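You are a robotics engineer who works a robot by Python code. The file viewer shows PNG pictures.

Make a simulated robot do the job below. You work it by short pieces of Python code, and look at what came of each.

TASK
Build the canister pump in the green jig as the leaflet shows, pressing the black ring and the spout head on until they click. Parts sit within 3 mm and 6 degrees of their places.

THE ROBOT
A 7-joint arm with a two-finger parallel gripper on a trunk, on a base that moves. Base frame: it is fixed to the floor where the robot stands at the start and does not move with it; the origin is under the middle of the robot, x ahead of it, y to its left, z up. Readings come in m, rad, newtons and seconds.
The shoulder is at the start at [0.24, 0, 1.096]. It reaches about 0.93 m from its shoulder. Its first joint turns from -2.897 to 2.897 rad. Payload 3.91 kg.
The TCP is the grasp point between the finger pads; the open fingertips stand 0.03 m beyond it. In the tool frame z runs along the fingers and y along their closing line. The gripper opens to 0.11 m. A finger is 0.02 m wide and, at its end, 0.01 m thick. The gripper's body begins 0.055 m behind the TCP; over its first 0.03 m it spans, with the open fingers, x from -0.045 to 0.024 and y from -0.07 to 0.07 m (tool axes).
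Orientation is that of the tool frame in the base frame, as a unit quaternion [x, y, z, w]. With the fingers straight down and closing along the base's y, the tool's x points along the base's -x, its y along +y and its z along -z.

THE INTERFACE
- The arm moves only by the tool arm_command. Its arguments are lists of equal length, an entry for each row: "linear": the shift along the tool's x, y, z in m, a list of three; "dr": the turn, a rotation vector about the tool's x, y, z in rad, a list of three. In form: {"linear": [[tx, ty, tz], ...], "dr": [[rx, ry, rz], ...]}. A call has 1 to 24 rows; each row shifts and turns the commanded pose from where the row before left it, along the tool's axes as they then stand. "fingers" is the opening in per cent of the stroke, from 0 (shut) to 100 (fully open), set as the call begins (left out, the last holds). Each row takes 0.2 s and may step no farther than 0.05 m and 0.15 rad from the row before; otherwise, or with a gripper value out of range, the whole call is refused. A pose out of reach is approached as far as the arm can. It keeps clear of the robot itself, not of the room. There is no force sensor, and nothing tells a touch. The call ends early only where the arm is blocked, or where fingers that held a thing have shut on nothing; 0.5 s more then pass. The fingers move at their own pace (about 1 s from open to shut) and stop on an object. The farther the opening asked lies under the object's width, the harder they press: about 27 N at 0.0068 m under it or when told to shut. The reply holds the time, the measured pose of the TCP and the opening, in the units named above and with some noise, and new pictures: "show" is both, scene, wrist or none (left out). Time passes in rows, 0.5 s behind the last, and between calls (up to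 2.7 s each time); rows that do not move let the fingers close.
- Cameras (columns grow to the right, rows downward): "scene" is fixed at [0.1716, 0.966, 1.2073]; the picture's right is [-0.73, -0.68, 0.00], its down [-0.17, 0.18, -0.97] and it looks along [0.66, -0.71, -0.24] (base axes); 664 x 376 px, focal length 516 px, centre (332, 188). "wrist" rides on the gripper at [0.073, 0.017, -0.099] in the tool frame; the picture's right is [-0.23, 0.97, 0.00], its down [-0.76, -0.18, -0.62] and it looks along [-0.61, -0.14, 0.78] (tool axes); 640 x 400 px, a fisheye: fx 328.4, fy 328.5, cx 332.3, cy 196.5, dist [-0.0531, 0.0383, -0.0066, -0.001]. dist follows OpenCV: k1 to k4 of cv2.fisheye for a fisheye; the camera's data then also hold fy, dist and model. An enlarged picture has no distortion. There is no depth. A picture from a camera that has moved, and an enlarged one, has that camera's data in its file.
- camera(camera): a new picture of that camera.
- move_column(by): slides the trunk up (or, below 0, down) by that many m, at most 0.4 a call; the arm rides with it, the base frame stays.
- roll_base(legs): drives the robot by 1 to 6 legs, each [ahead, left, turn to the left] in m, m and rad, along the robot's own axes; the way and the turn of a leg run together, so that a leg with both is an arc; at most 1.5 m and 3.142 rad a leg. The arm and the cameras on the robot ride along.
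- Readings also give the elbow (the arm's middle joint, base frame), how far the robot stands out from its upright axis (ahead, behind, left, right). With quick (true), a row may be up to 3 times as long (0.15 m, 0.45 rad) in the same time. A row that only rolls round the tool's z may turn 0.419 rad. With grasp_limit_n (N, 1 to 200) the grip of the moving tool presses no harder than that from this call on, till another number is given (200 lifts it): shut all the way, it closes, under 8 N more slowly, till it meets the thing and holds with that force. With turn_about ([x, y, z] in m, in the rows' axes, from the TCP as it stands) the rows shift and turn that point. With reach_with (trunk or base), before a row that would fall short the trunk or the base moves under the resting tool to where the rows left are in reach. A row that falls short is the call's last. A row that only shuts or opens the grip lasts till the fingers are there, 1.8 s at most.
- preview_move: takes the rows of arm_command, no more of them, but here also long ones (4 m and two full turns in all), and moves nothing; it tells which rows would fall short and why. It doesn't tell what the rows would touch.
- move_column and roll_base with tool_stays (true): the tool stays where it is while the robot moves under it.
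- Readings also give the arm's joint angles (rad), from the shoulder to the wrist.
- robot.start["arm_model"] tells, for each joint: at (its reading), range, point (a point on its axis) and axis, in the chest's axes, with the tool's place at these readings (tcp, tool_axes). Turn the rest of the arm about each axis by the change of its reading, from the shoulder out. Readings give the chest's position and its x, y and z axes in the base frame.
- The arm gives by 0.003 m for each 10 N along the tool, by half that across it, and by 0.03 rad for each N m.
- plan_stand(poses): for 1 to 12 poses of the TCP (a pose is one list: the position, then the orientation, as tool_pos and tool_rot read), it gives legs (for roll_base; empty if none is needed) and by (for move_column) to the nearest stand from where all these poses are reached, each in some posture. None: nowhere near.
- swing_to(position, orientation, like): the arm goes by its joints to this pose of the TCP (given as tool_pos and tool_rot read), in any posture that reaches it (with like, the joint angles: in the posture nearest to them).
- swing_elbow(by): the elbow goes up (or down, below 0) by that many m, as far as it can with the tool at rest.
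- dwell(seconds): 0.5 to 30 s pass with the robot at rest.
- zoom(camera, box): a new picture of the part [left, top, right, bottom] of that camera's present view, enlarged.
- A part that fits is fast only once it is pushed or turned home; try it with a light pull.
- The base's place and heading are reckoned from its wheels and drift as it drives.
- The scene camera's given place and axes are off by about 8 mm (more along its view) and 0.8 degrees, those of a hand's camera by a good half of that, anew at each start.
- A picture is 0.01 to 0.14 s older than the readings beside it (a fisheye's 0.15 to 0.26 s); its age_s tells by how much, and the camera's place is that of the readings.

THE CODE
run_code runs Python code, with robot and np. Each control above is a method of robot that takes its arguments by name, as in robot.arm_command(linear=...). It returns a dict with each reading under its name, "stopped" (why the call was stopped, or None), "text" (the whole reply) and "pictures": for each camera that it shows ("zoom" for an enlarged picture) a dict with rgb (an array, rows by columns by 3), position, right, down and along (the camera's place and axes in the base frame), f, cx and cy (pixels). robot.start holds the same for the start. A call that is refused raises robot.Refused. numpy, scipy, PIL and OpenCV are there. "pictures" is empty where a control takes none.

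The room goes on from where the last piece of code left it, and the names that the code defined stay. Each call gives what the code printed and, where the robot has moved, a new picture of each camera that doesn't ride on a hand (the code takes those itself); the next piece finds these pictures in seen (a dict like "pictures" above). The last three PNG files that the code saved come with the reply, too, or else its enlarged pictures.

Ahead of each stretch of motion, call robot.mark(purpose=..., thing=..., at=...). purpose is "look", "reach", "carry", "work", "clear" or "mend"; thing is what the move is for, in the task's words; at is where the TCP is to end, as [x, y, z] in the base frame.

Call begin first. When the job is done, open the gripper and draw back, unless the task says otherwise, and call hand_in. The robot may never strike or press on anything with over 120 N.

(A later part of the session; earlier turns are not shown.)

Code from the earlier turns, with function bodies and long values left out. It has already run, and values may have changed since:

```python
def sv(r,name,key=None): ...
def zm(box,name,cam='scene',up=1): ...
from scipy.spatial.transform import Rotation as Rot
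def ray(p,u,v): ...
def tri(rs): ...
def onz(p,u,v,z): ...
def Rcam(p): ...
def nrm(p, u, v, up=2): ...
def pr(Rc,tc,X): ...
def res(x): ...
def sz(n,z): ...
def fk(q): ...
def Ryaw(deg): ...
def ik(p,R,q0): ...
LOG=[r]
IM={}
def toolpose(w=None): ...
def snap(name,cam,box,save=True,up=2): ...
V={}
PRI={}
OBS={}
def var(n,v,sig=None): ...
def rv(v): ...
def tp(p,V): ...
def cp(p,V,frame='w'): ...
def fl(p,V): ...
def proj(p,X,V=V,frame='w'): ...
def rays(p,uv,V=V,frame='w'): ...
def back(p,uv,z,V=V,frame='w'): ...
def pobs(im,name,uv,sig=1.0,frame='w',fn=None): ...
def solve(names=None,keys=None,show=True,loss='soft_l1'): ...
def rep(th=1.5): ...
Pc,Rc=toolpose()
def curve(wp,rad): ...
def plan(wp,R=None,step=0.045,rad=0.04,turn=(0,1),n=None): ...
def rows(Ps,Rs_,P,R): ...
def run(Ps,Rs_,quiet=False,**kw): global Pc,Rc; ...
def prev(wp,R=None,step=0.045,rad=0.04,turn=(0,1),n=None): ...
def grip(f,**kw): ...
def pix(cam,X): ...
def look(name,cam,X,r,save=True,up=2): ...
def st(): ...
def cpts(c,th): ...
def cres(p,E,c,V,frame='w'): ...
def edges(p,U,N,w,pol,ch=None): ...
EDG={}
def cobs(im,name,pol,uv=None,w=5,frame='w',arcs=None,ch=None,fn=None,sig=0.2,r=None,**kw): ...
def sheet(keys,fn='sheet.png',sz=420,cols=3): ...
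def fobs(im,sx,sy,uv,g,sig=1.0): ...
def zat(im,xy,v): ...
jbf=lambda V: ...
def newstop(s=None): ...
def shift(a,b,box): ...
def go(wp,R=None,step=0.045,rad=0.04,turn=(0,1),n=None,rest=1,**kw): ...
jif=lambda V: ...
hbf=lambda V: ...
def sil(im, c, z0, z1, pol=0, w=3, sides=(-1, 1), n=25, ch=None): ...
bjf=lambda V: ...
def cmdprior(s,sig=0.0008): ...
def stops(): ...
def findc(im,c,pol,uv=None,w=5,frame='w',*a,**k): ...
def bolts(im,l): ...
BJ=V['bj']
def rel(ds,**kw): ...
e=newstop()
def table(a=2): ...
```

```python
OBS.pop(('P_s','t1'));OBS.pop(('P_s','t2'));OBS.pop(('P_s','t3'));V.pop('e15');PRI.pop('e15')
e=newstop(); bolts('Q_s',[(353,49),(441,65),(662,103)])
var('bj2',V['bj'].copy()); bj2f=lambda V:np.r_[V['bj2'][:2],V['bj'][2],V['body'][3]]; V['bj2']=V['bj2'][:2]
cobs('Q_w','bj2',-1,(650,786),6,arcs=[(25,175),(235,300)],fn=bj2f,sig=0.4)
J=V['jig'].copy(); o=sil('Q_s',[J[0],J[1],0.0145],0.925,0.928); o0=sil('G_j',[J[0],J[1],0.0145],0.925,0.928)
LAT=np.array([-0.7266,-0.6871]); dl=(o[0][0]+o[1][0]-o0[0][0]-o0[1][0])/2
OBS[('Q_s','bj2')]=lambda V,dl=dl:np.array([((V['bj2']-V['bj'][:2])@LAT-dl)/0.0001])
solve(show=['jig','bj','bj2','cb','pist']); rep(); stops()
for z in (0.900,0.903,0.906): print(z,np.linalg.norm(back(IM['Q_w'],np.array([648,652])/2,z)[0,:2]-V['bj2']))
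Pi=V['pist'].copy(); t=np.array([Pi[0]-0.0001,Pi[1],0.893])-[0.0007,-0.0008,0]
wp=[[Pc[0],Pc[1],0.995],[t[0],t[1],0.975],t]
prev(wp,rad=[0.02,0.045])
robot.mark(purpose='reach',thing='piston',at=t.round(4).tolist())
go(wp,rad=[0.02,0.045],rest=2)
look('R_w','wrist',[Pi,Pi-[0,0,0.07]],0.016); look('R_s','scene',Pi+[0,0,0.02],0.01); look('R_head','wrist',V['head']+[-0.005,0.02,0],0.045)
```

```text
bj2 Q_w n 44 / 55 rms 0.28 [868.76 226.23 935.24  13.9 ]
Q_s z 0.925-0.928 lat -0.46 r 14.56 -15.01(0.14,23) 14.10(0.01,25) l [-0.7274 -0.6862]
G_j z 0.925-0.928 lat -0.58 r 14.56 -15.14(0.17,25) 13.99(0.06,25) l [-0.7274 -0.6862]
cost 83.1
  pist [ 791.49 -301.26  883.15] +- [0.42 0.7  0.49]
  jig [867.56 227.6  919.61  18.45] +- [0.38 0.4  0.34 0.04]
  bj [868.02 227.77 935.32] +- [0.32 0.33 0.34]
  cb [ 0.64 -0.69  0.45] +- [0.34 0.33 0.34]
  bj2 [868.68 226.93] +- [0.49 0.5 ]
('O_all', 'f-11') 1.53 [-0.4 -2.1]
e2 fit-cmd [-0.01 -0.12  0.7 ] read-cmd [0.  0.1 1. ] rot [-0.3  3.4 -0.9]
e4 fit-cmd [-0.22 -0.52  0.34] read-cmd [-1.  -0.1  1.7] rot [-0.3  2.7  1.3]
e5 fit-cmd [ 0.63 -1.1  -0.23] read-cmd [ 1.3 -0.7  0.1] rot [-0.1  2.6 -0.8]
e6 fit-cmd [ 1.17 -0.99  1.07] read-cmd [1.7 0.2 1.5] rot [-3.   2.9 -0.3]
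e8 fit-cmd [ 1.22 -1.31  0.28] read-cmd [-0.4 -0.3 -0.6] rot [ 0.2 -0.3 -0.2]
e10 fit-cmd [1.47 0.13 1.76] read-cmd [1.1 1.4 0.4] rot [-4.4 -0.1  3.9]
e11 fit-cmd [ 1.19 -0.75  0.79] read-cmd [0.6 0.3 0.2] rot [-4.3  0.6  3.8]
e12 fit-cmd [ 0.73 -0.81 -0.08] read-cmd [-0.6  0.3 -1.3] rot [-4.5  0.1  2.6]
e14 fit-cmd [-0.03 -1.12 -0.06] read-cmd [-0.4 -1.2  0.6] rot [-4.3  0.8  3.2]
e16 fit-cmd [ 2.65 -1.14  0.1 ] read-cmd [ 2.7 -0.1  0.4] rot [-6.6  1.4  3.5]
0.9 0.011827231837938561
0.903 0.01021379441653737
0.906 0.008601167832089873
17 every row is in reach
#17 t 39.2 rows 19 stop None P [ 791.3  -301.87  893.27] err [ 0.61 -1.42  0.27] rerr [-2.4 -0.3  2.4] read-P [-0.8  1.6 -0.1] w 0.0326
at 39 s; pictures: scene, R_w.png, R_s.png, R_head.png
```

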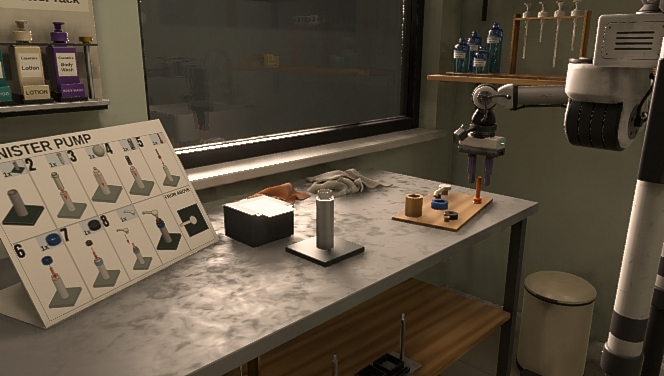

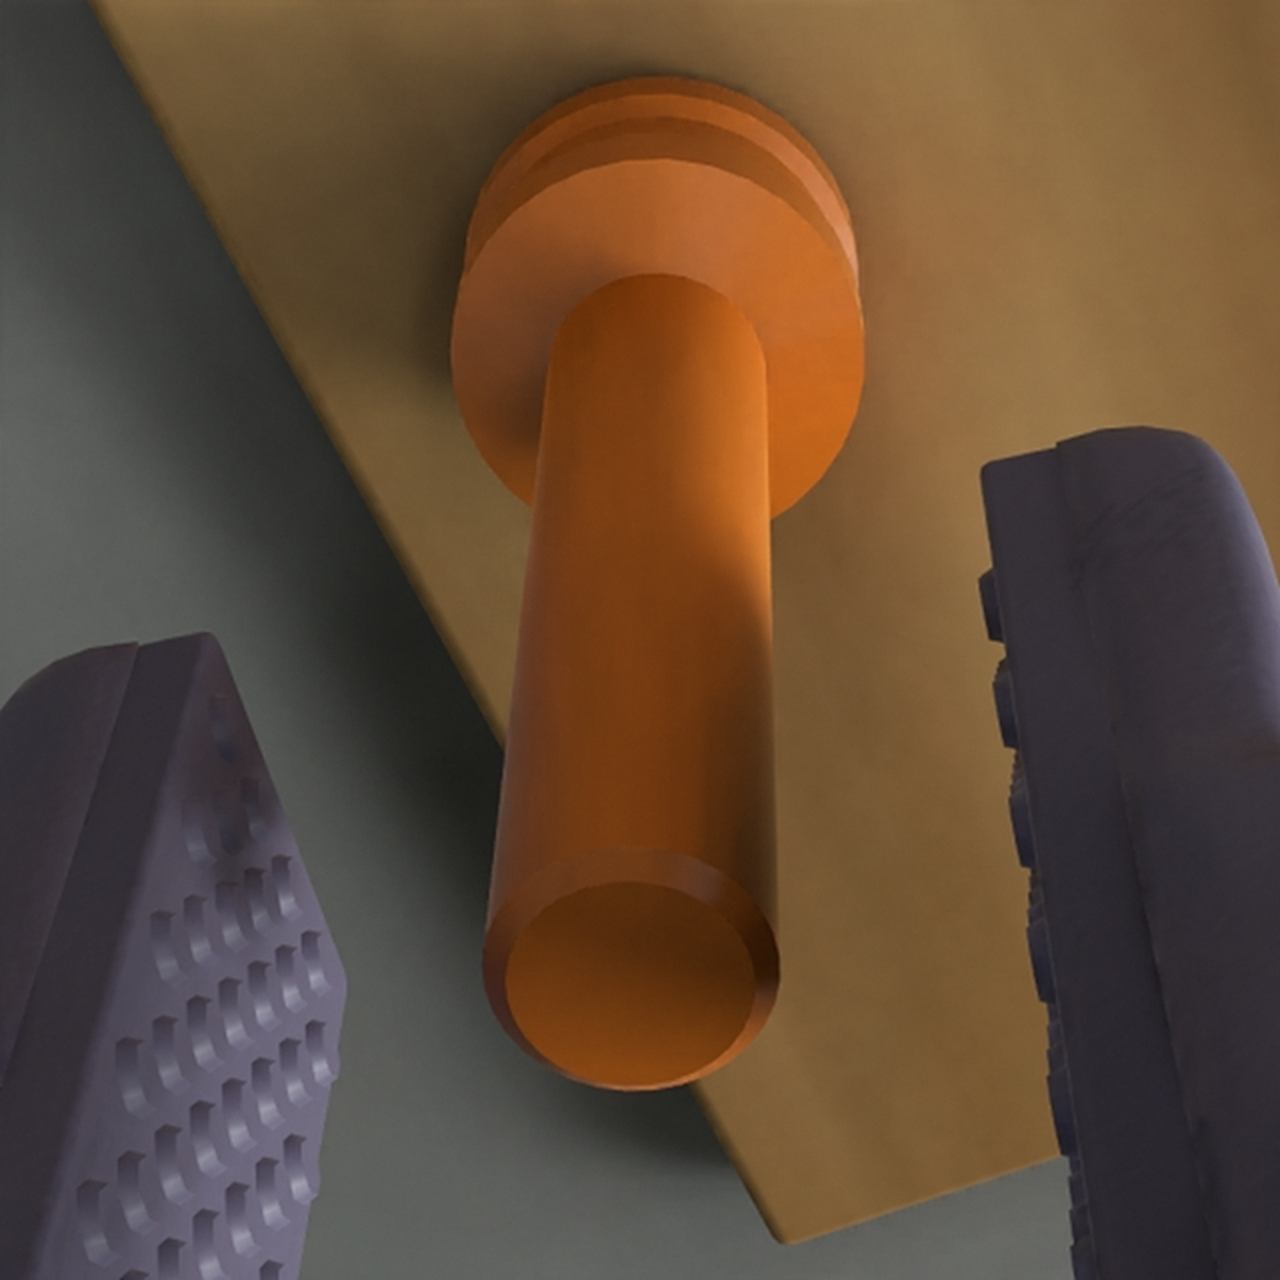

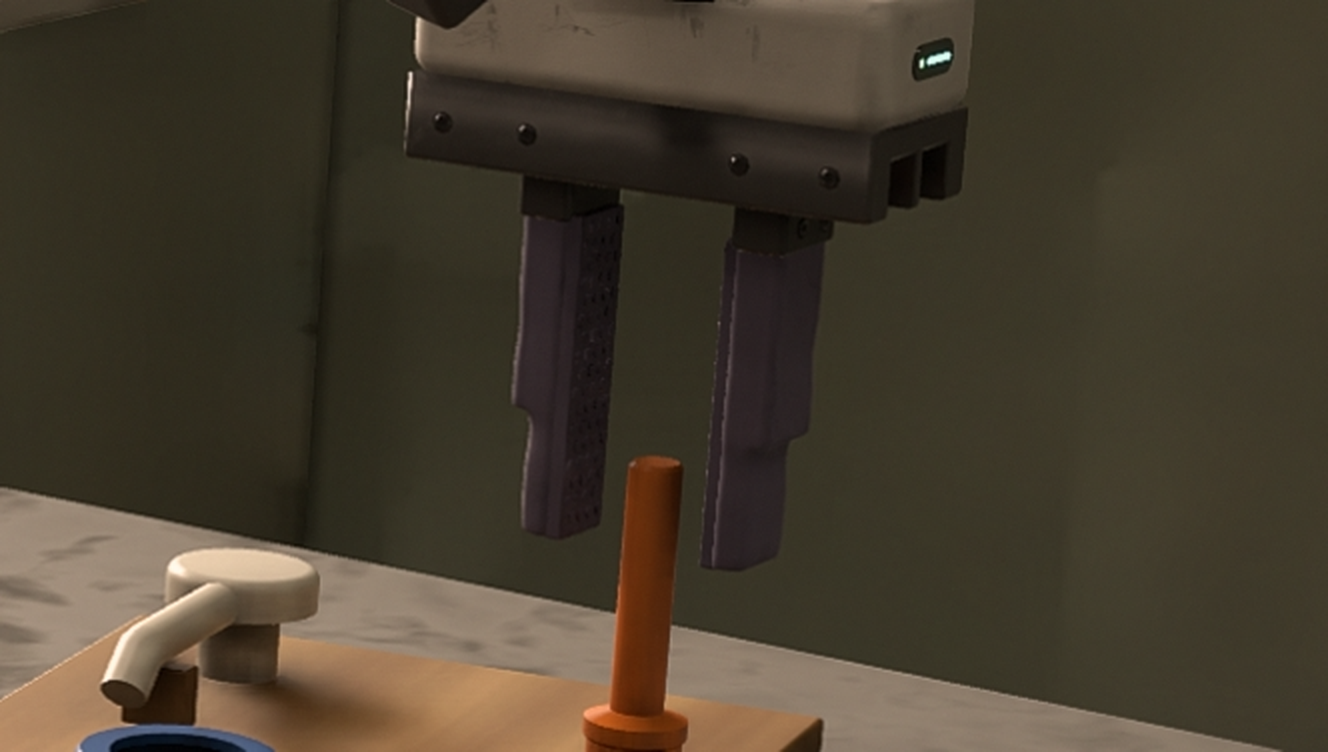

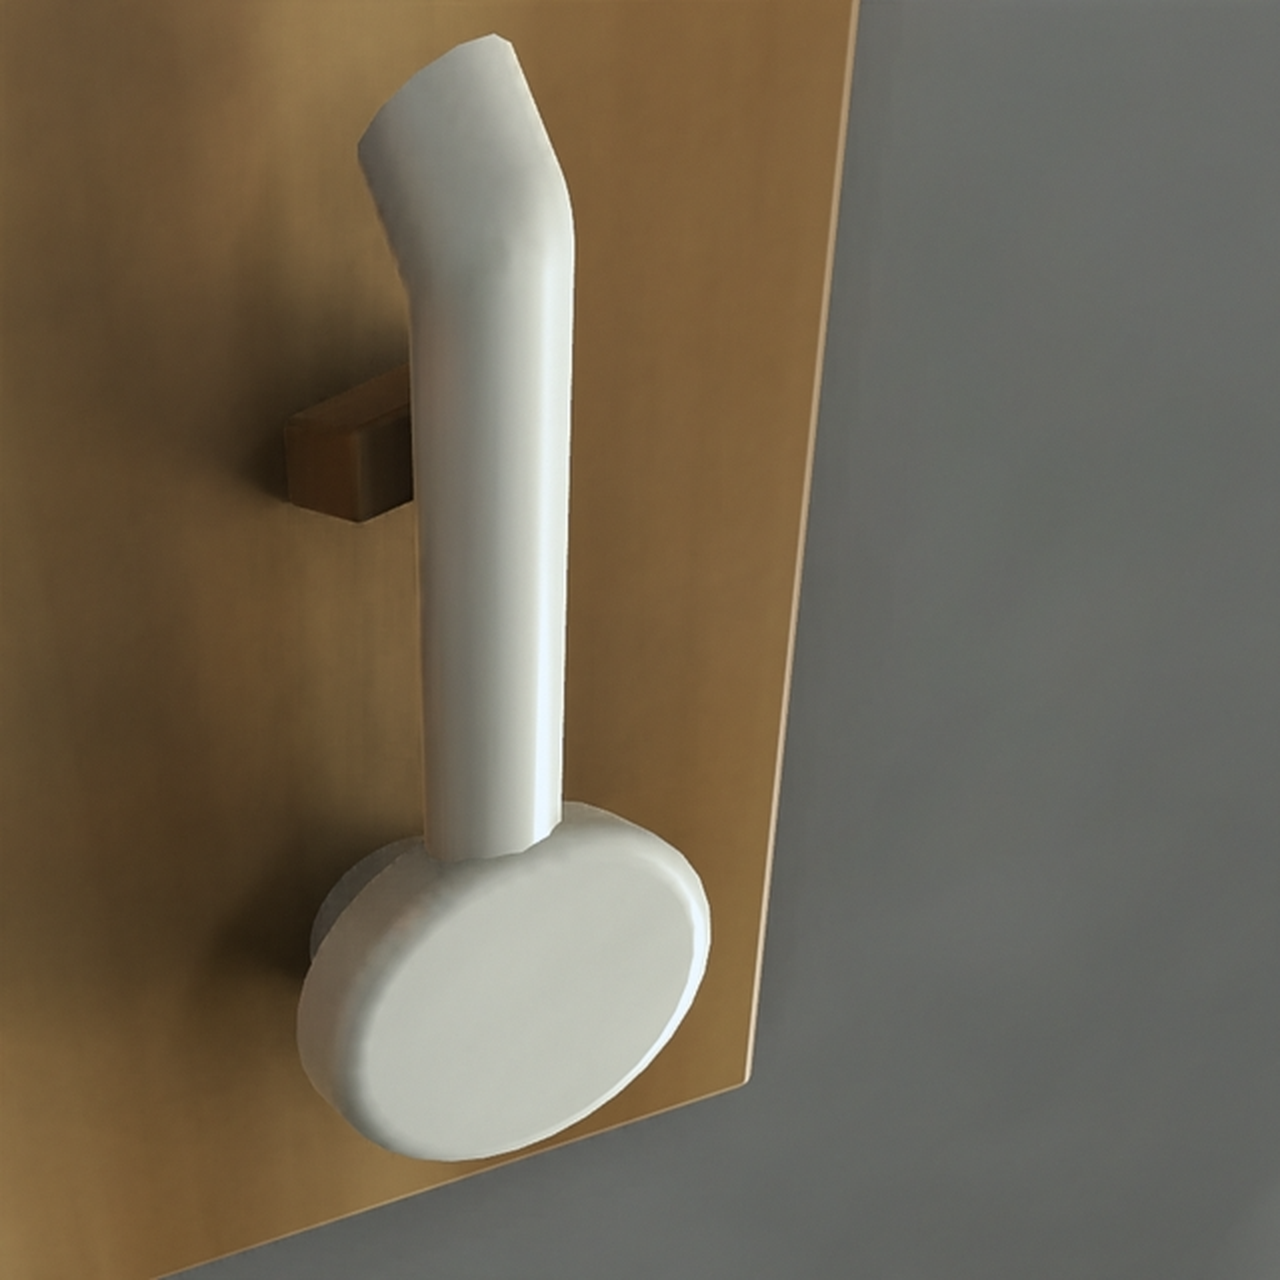

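```python
def sobs(im,name,fn,z0,z1,w=4,sides=(-1,1),pol=0,ch=None,frame='w',sig=0.0001,n=24):
    p=IM[im]; R,t=cp(p,V,frame); c=np.array(fn(V)); d=c[:2]-t[:2]; D=np.linalg.norm(d); d/=D; l=np.array([d[1],-d[0]]); Es=[];Ss=[]; msg=''
    def off(E,s,V):
        c=np.array(fn(V)); t,dd=rays(p,E,V,frame); dd=dd[:,:2]/np.linalg.norm(dd[:,:2],axis=1)[:,None]; q=c[:2]-t[:2]
        return (dd[:,0]*q[1]-dd[:,1]*q[0])-s*c[-1]
    for s in sides:
        a=c[-1]/D; X=np.c_[np.tile(c[:2]+c[-1]*(s*l*np.sqrt(1-a*a)-d*a),(n,1)),np.linspace(z0,z1,n)]; U=proj(p,X,V,frame)
        sg=np.sign(U[0,0]-proj(p,np.r_[c[:2],z0],V,frame)[0])
        E,ok=edges(p,U,np.tile([sg,0.],(n,1)),w,pol,ch); E=E[ok]
        if len(E)<4: msg+=' side%d none'%s; continue
        o=off(E,s,V); E=E[np.abs(o-np.median(o))<0.00012]
        if len(E)<4: msg+=' side%d few'%s; continue
        Es.append(E);Ss.append(np.full(len(E),s)); msg+=' side%d n%d off %.2f'%(s,len(E),np.median(o)*1e3)
    print(im,name,msg)
    if not Es: return
    E=np.vstack(Es);Sg=np.concatenate(Ss); wt=np.concatenate([np.full(len(x),1/np.sqrt(len(x))) for x in Ss]); EDG[(im,name)]=(E,None,frame)
    OBS[(im,name)]=lambda V:off(E,Sg,V)*wt/sig
jf=lambda V:V['jig'][[0,1,3]]
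for im in ('K_w','N_w','Q_w','I_w'): sobs(im,'jigs',jf,0.87,0.91,w=12)
sobs('F_body','jigs',jf,0.87,0.91,w=12); sobs('E_jig','jigs',jf,0.83,0.91,w=8); sobs('S_jig6','jigs',jf,0.87,0.912)
e=newstop(); cmdprior(len(LOG)); bolts('R_s',[(442,121),(526,134),(739,164)])
var('pr',[0.0051,0.0061,0.0113,0.8235]); ptf=lambda V:np.r_[V['pist'],V['pr'][0]]
cobs('R_w','ptop',0,(630,984),4,fn=ptf,sig=0.4)
cobs('R_w','phead',0,(657,345),5,fn=lambda V:np.r_[V['pist'][:2],V['pr'][3],V['pr'][2]],arcs=[(-60,210)],sig=0.5)
sobs('R_w','rod',lambda V:np.r_[V['pist'][:2],V['pr'][1]],0.84,0.88,w=10); sobs('R_s','rod',lambda V:np.r_[V['pist'][:2],V['pr'][1]],0.835,0.878)
pobs('R_head','head',(526,1000),3)
solve(show=['sr','st','wr','wt','jig','bj','bj2','cb','pist','pr','head']); rep(); stops()
P,R=tp(IM['R_w'],V); print('piston in tool',R.T@(V['pist']-P)*1000)
sheet([('R_w','ptop'),('R_w','phead'),('R_w','rod')]+[k for k in EDG if k[1]=='jigs'][:6])
```

```text
K_w jigs  side-1 n19 off -0.41 side1 n20 off -0.44
N_w jigs  side-1 n15 off -0.34 side1 n15 off -0.51
Q_w jigs  side-1 n18 off -0.89 side1 n22 off -1.09
I_w jigs  side-1 n20 off 0.01 side1 n19 off -0.18
F_body jigs  side-1 n20 off 0.62 side1 n22 off 0.22
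E_jig jigs  side-1 n18 off -0.02 side1 n20 off -0.06
S_jig6 jigs  side-1 n21 off 0.05 side1 n24 off 0.04
ptop R_w n 77 / 90 rms 0.18 [ 791.3  -301.57  883.15    4.96]
phead R_w n 63 / 68 rms 0.19 [ 791.36 -301.55  823.5    11.42]
R_w rod  side-1 n23 off 0.28 side1 n20 off -0.10
R_s rod  side-1 n14 off 0.14 side1 n12 off -0.11
cost 89.1
  sr [ 8.19 13.89 -6.99] +- [0.65 0.84 1.12]
  st [-4.71  5.55  9.55] +- [1.74 0.93 0.95]
  wr [2.16 9.65 4.84] +- [0.78 1.02 1.09]
  wt [-5.84  2.8   9.88] +- [0.19 0.13 0.22]
  pist [ 791.34 -301.33  882.98] +- [0.32 0.43 0.39]
  head [ 901.08 -314.2   836.9 ] +- [0.64 0.89 0.74]
  jig [867.85 227.29 919.51  18.45] +- [0.25 0.25 0.31 0.03]
  bj [867.96 227.8  935.38] +- [0.25 0.26 0.33]
  cb [ 0.63 -0.72  0.44] +- [0.32 0.31 0.32]
  bj2 [868.18 227.38] +- [0.26 0.28]
  pr [  4.99   5.99  11.48 823.01] +- [0.03 0.05 0.05 0.57]
('O_all', 'f-11') 1.59 [-0.3 -2.2]
e2 fit-cmd [-0.05 -0.23  0.59] read-cmd [0.  0.1 1. ] rot [-0.1  3.3 -1.1]
e4 fit-cmd [-0.28 -0.59  0.26] read-cmd [-1.  -0.1  1.7] rot [-0.2  2.7  1.3]
e5 fit-cmd [ 0.86 -1.32 -0.28] read-cmd [ 1.3 -0.7  0.1] rot [-0.5  2.3 -0.8]
e6 fit-cmd [ 0.94 -0.7   1.13] read-cmd [1.7 0.2 1.5] rot [-2.6  3.  -0.2]
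e8 fit-cmd [ 1.1  -1.4   0.22] read-cmd [-0.4 -0.3 -0.6] rot [ 0.2 -0.3 -0.2]
e10 fit-cmd [1.69 0.01 1.7 ] read-cmd [1.1 1.4 0.4] rot [-3.9 -0.7  4. ]
e11 fit-cmd [ 1.13 -0.73  0.81] read-cmd [0.6 0.3 0.2] rot [-4.6  0.8  3.8]
e12 fit-cmd [ 0.62 -0.82 -0.16] read-cmd [-0.6  0.3 -1.3] rot [-4.4 -0.1  2.7]
e14 fit-cmd [-0.08 -1.1  -0.06] read-cmd [-0.4 -1.2  0.6] rot [-4.3  0.7  3.2]
e16 fit-cmd [ 2.17 -0.67  0.19] read-cmd [ 2.7 -0.1  0.4] rot [-6.3  1.7  3.5]
e17 fit-cmd [ 0.77 -0.8   0.66] read-cmd [-0.2  0.2  0.2] rot [-2.6  0.4  2.1]
piston in tool [-0.0476 -0.119  10.676 ]
at 39 s; pictures: sheet.png
```

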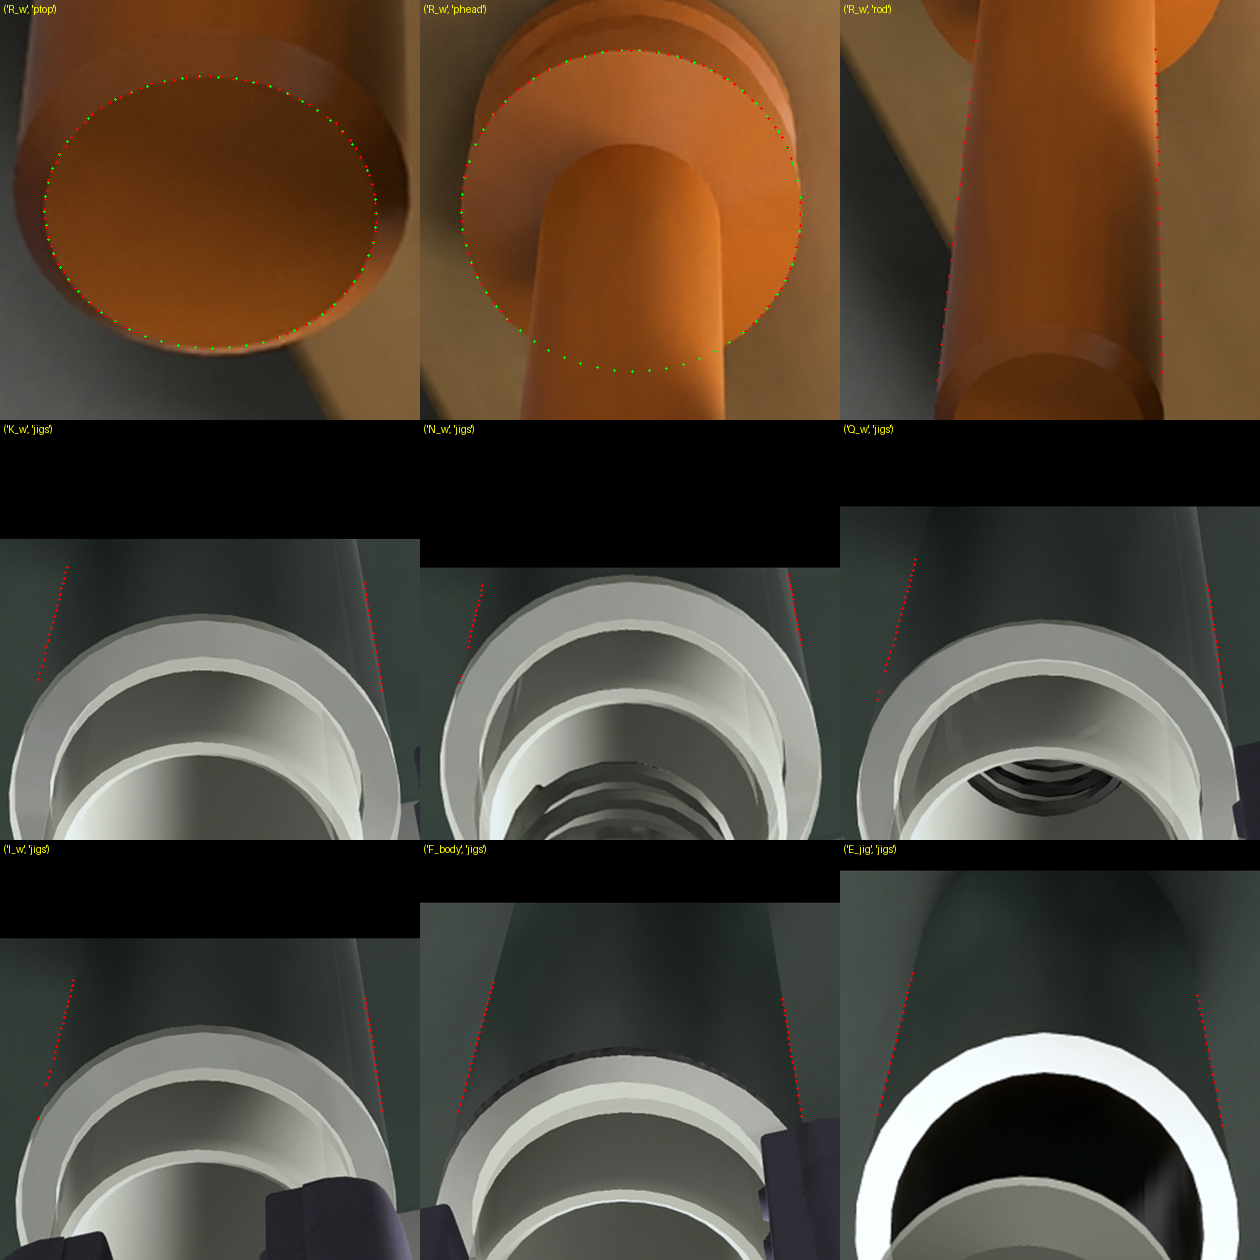

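```python
def ease(wp,t,R=None,tail=(4.5,2,0.7,0,0),first=9,**kw):
    pk={k:kw.pop(k) for k in ('step','rad','turn') if k in kw}
    t=np.array(t); Ps,Rs_=plan(list(wp)+[t+[0,0,first*1e-3]],R,**pk)
    return run(list(Ps)+[t+[0,0,z*1e-3] for z in tail],list(Rs_)+[Rs_[-1]]*len(tail),**kw)
r=grip(0,grasp_limit_n=15)
if 0.009<r['gripper_width']<0.0135:
    BJ=np.r_[V['bj2'],V['bj'][2]]; t=np.array([BJ[0]-0.0012,BJ[1]+0.0009,1.0225])
    robot.mark(purpose='carry',thing='piston',at=[round(t[0],4),round(t[1],4),0.987])
    ease([[Pc[0],Pc[1],1.03],[t[0],t[1],1.06]],t,rad=[0.09,0.028])
    look('T_w','wrist',[BJ-[0,0,0.03],BJ+[0,0,0.07]],0.02); look('T_s','scene',BJ+[0,0,0.03],0.01); look('T_s2','scene',BJ+[0,0,0.11],0.01)
```

```text
#18 t 41.0 rows 1 stop None P [ 791.3  -301.78  893.37] err [ 0.61 -1.32  0.37] rerr [-2.4 -0.4  2.3] read-P [-0.8  1.5 -0.1] w 0.0109
#19 t 45.7 rows 23 stop None P [ 869.14  226.72 1023.14] err [ 2.16 -1.56  0.64] rerr [-4.4  1.2  2.3] read-P [-1.   0.8 -0.4] w 0.0109
at 46 s; pictures: scene, T_w.png, T_s.png, T_s2.png
```

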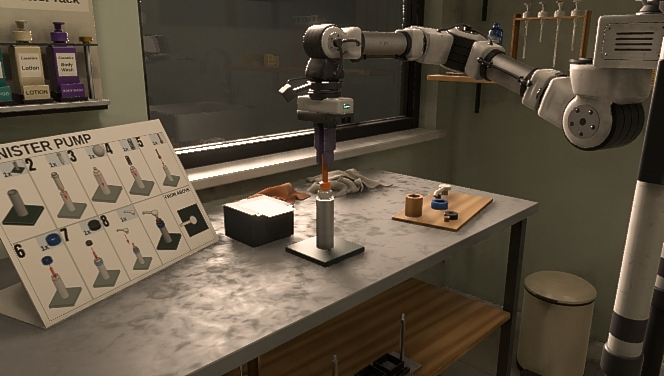

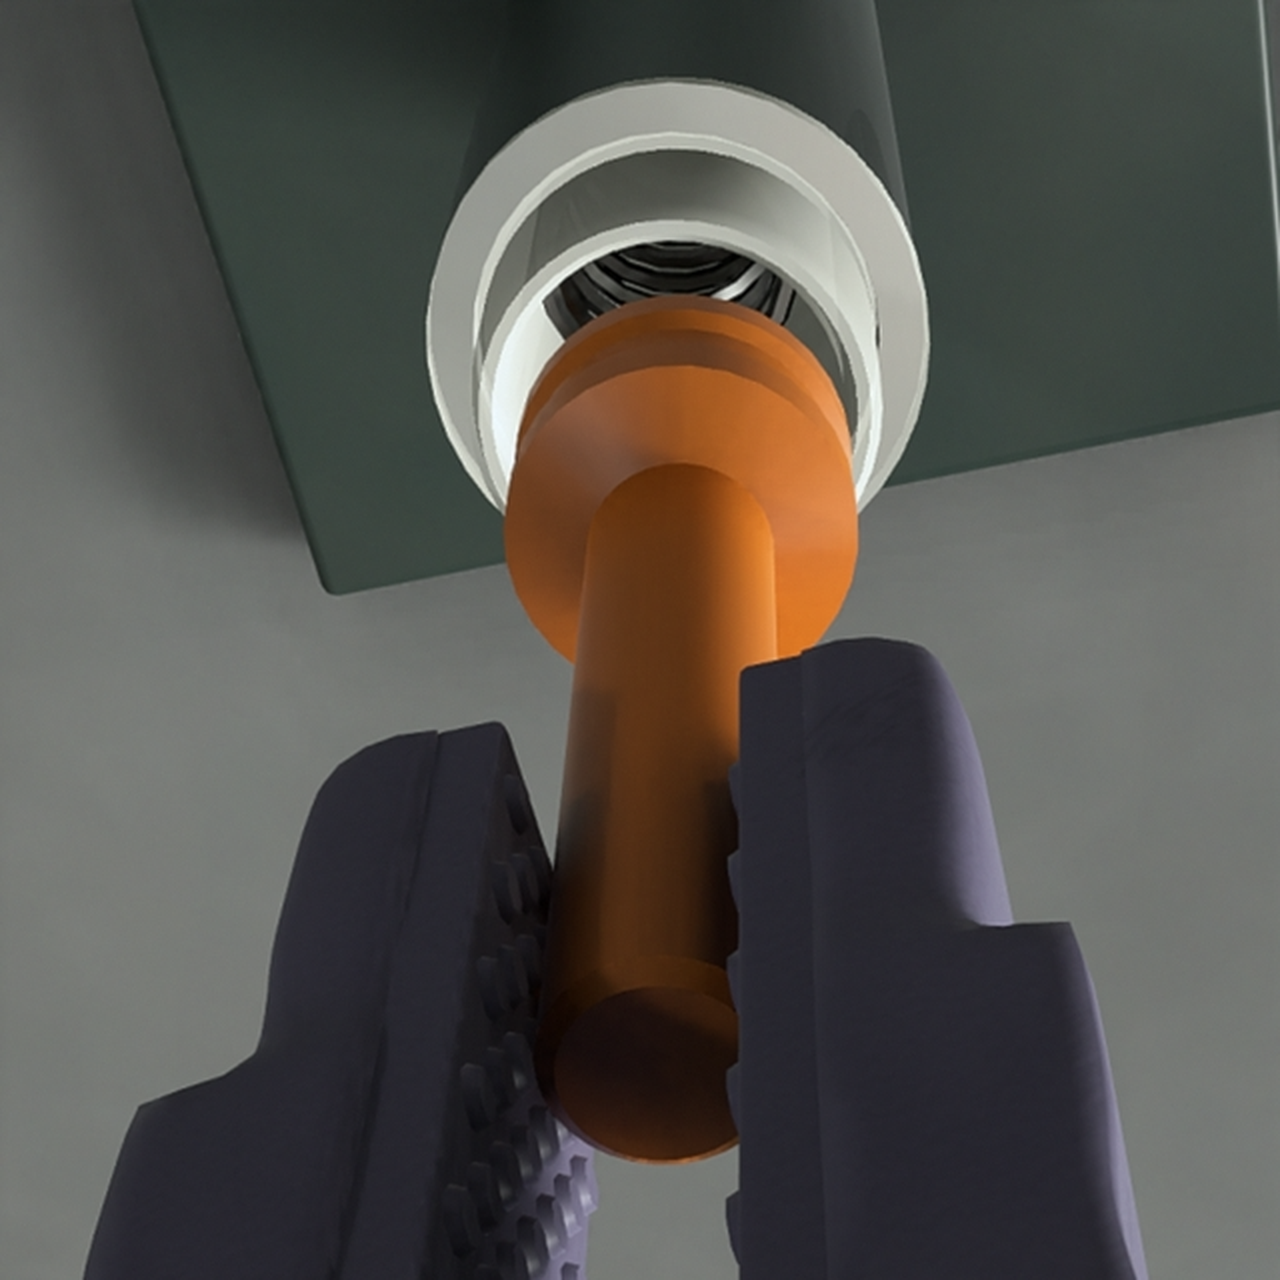

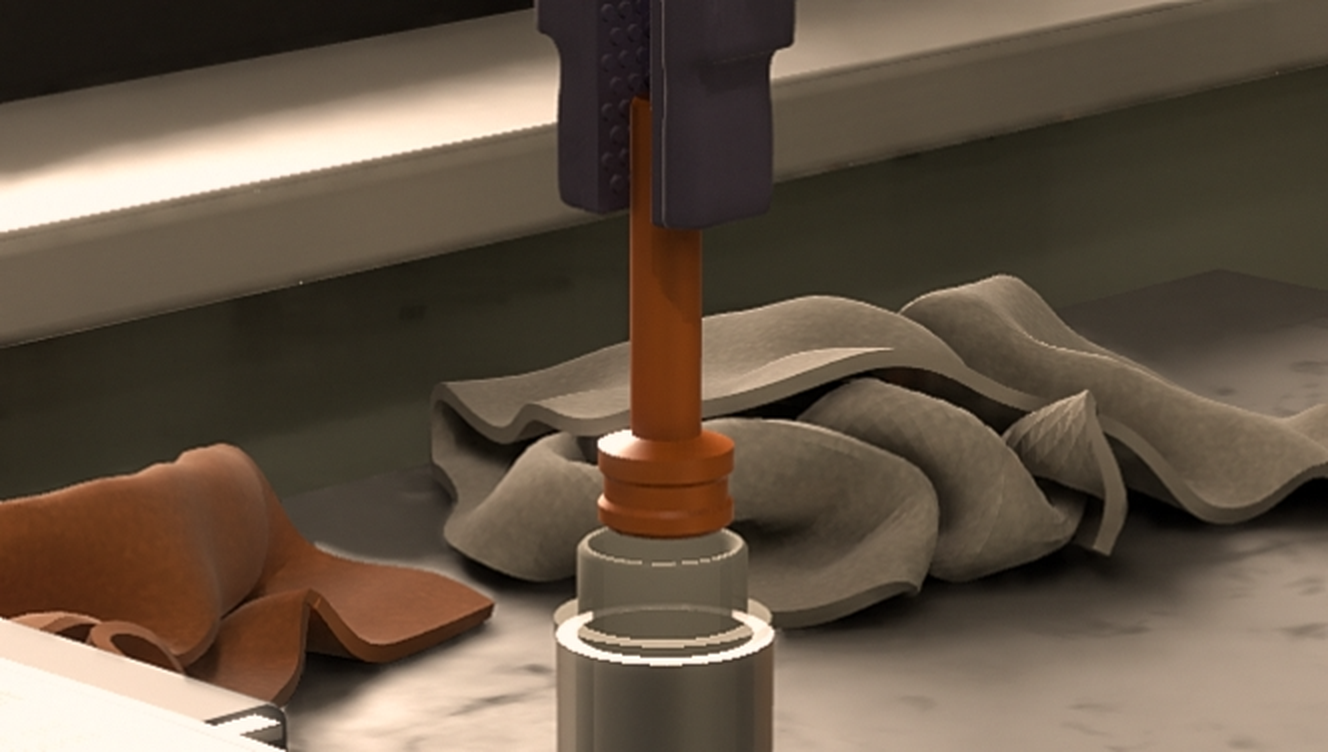

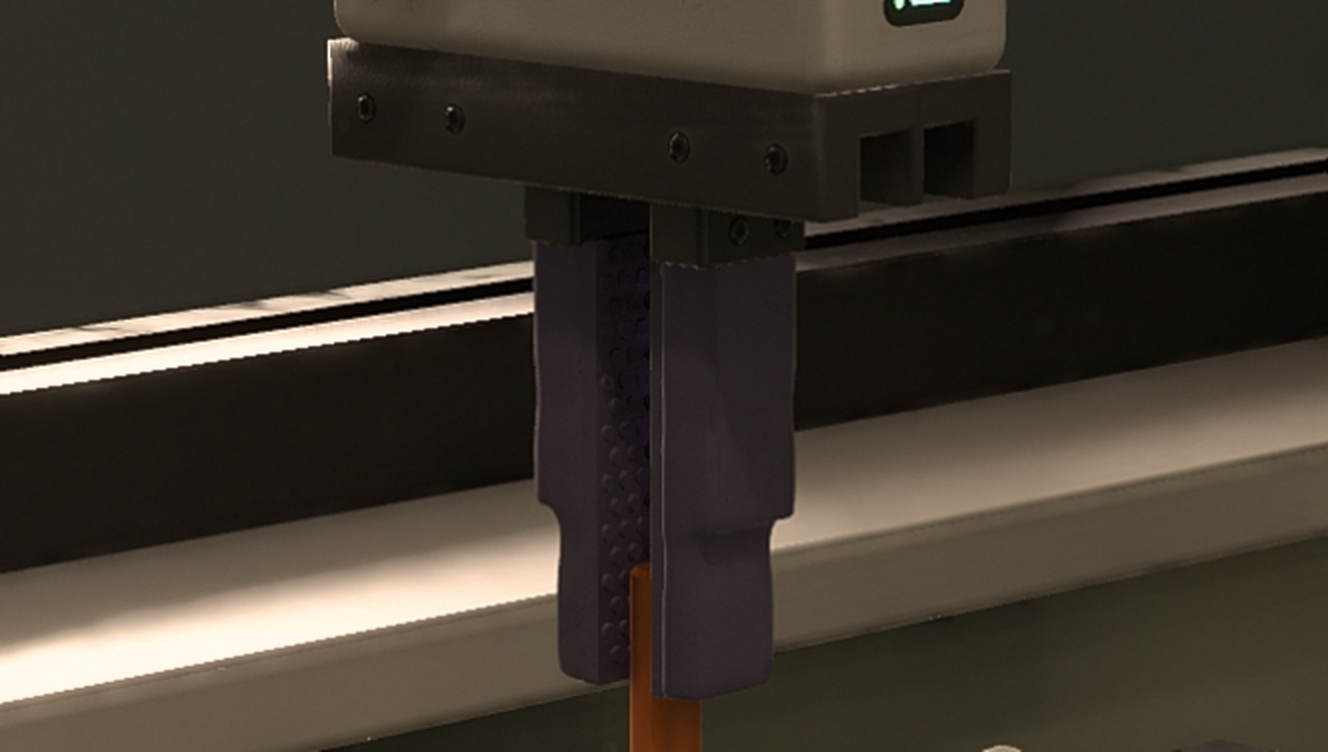

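```python
def local(names,pre):
    keys=[k for k in OBS if str(k[0]).startswith(pre)]; solve(names,keys)
    for k in keys:
        r=np.ravel(OBS[k](V))
        if np.sqrt(np.sum(r**2))>2.5: print('  big',k,np.sqrt(np.sum(r**2)).round(1))
    P,R=tp(IM[keys[0][0]],V); print('tool',P*1e3,'fit-cmd',(P-Pc)*1e3,'rot',Rot.from_matrix(R@Rc.T).as_rotvec()*1e3); return P,R
e=newstop(); bolts('T_s2',[(366,107),(453,118),(679,146)])
sobs('T_w','jigs',jf,0.87,0.91,w=10)
cobs('T_w','bj2',-1,(680,408),6,arcs=[(30,165)],fn=bj2f,sig=0.3,fixr=True)
var('ph',[0.868,0.227,0.9526],[1,1,1]); phf=lambda V:np.r_[V['ph'],V['pr'][2]]
cobs('T_w','ph',0,(681,535),5,fn=phf,arcs=[(-50,205)],sig=0.3)
sobs('T_s','phs',lambda V:np.r_[V['ph'][:2],V['pr'][1]],0.959,0.97)
OBS[('T_w','phz')]=lambda V:np.array([(tp(IM['T_w'],V)[0][2]-0.0707-V['ph'][2])/0.0003])
P,R=local([e,'ph'],'T_'); print('piston head - mouth',(V['ph']-BJ)*1e3)
sheet([k for k in EDG if k[0].startswith('T_')],cols=2,sz=500)
```

```text
T_w jigs  side-1 n13 off -0.53 side1 n12 off -0.34
bj2 T_w n 30 / 34 rms 0.14 [868.65 227.54 935.38  13.79]
ph T_w n 56 / 64 rms 0.17 [869.05 226.24 952.6   11.51]
T_s phs  side-1 n24 off 0.17 side1 n24 off 0.02
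cost 3.0
  e19 [-0.4  -0.11  0.05 -0.42  0.7  -0.06] +- [0.09 0.1  0.11 1.02 0.89 1.44]
  ph [868.62 226.17 952.75] +- [0.05 0.08 0.21]
tool [ 868.7479  226.6188 1023.1948] fit-cmd [ 1.7642 -1.6644  0.6948] rot [-4.8313  1.9512  2.2398]
piston head - mouth [ 0.4368 -1.2125 17.3646]
at 46 s; pictures: sheet.png
```

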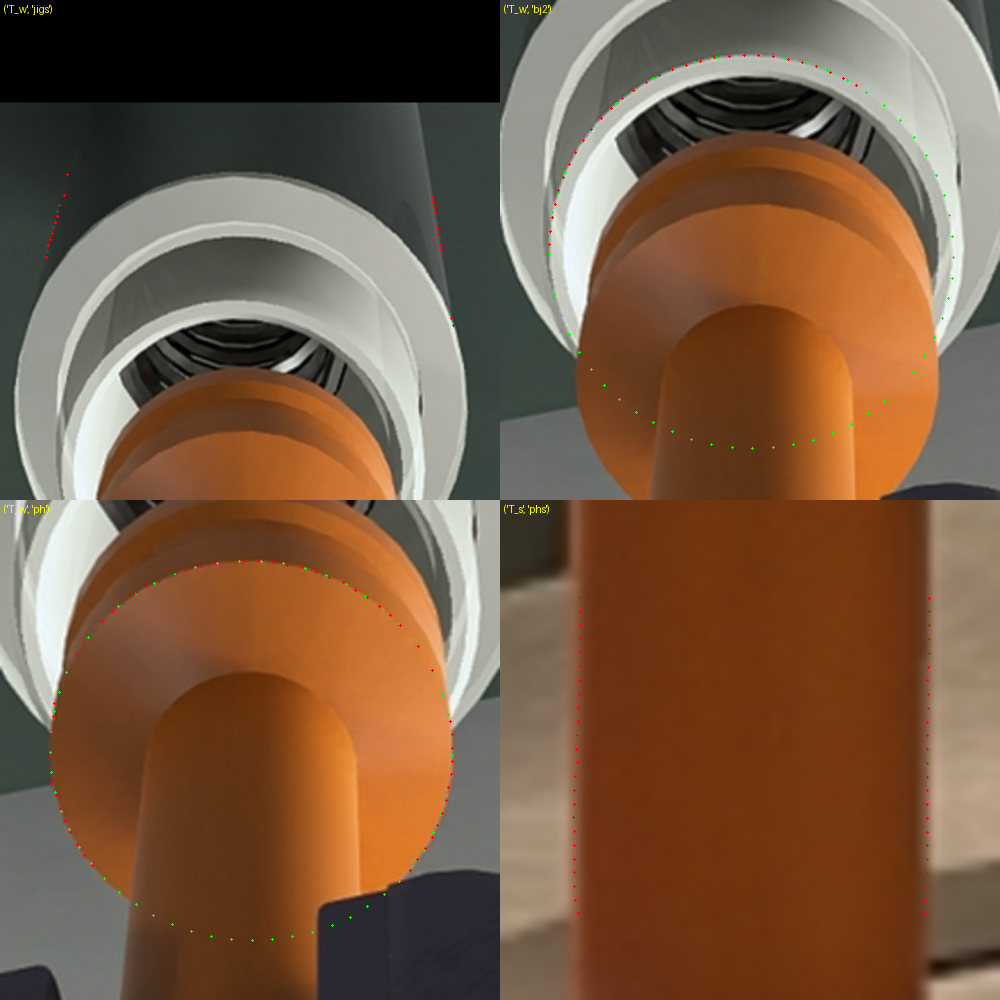

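```python
rel([[-0.5,0.9,-z] for z in (0.7,2,4,7,12,19,26,32,35.5,36.7,36.7)])
look('U_w','wrist',[BJ-[0,0,0.03],BJ+[0,0,0.035]],0.02); look('U_s','scene',BJ+[0,0,0.03],0.01); look('U_s2','scene',BJ+[0,0,0.075],0.01)
```

```text
#20 t 48.0 rows 11 stop None P [870.1  226.93 987.51] err [ 3.61 -2.26  1.71] rerr [-2.8  0.3  5.8] read-P [-2.3  2.6  0.5] w 0.0109
at 48 s; pictures: scene, U_w.png, U_s.png, U_s2.png
```

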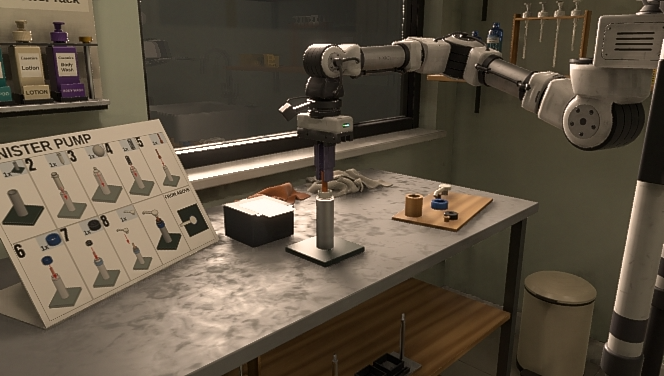

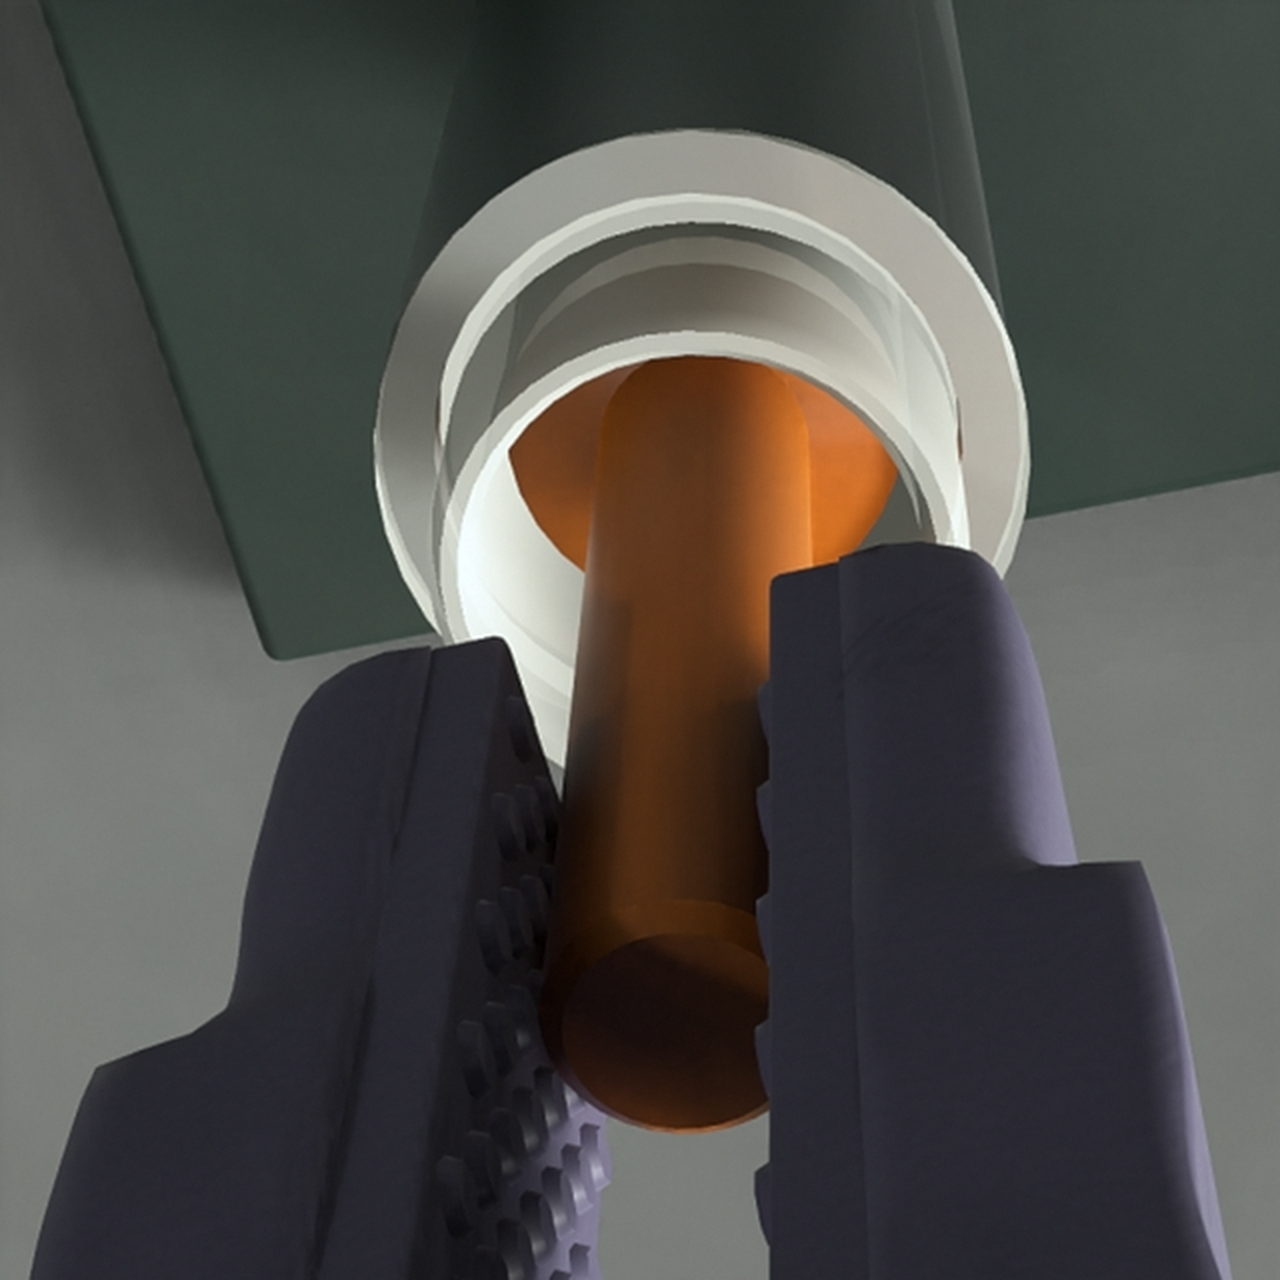

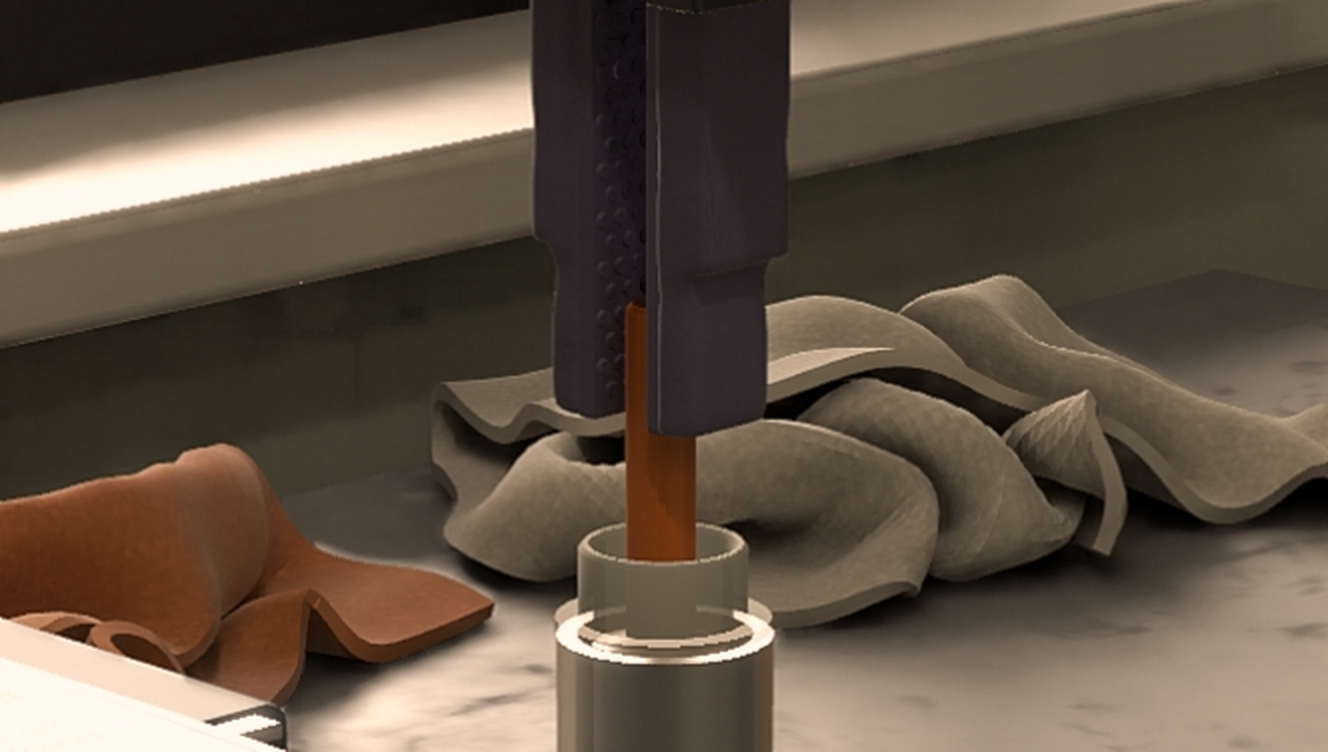

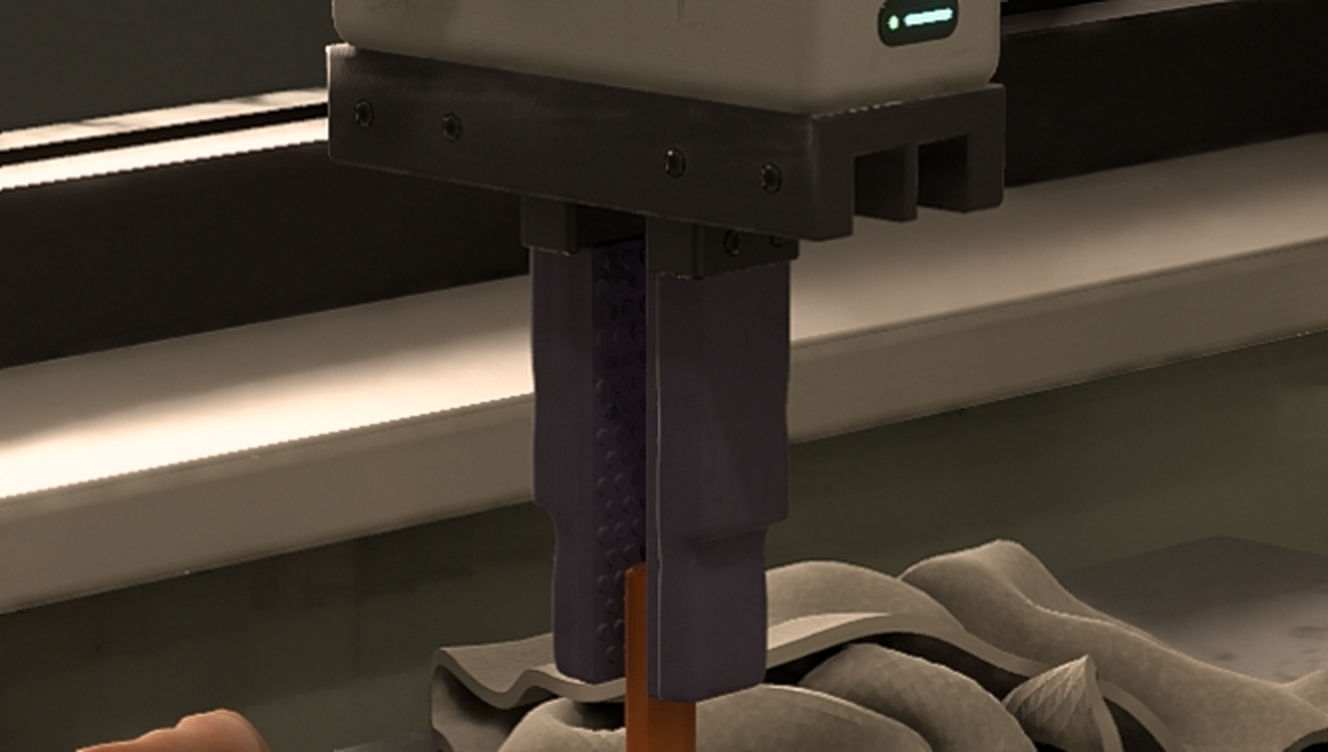

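```python
robot.mark(purpose='clear',thing='piston',at=[0.867,0.229,1.02])
grip(57)
look('V_w','wrist',[BJ-[0,0,0.03],BJ+[0,0,0.035]],0.02); look('V_s','scene',BJ+[0,0,0.03],0.01); look('V_s2','scene',BJ+[0,0,0.075],0.01)
```

```text
#21 t 49.2 rows 1 stop None P [869.11 227.44 986.17] err [ 2.63 -1.74  0.37] rerr [-2.4 -0.3  1.1] read-P [-0.4  2.4 -1.9] w 0.0628
at 49 s; pictures: scene, V_w.png, V_s.png, V_s2.png
```

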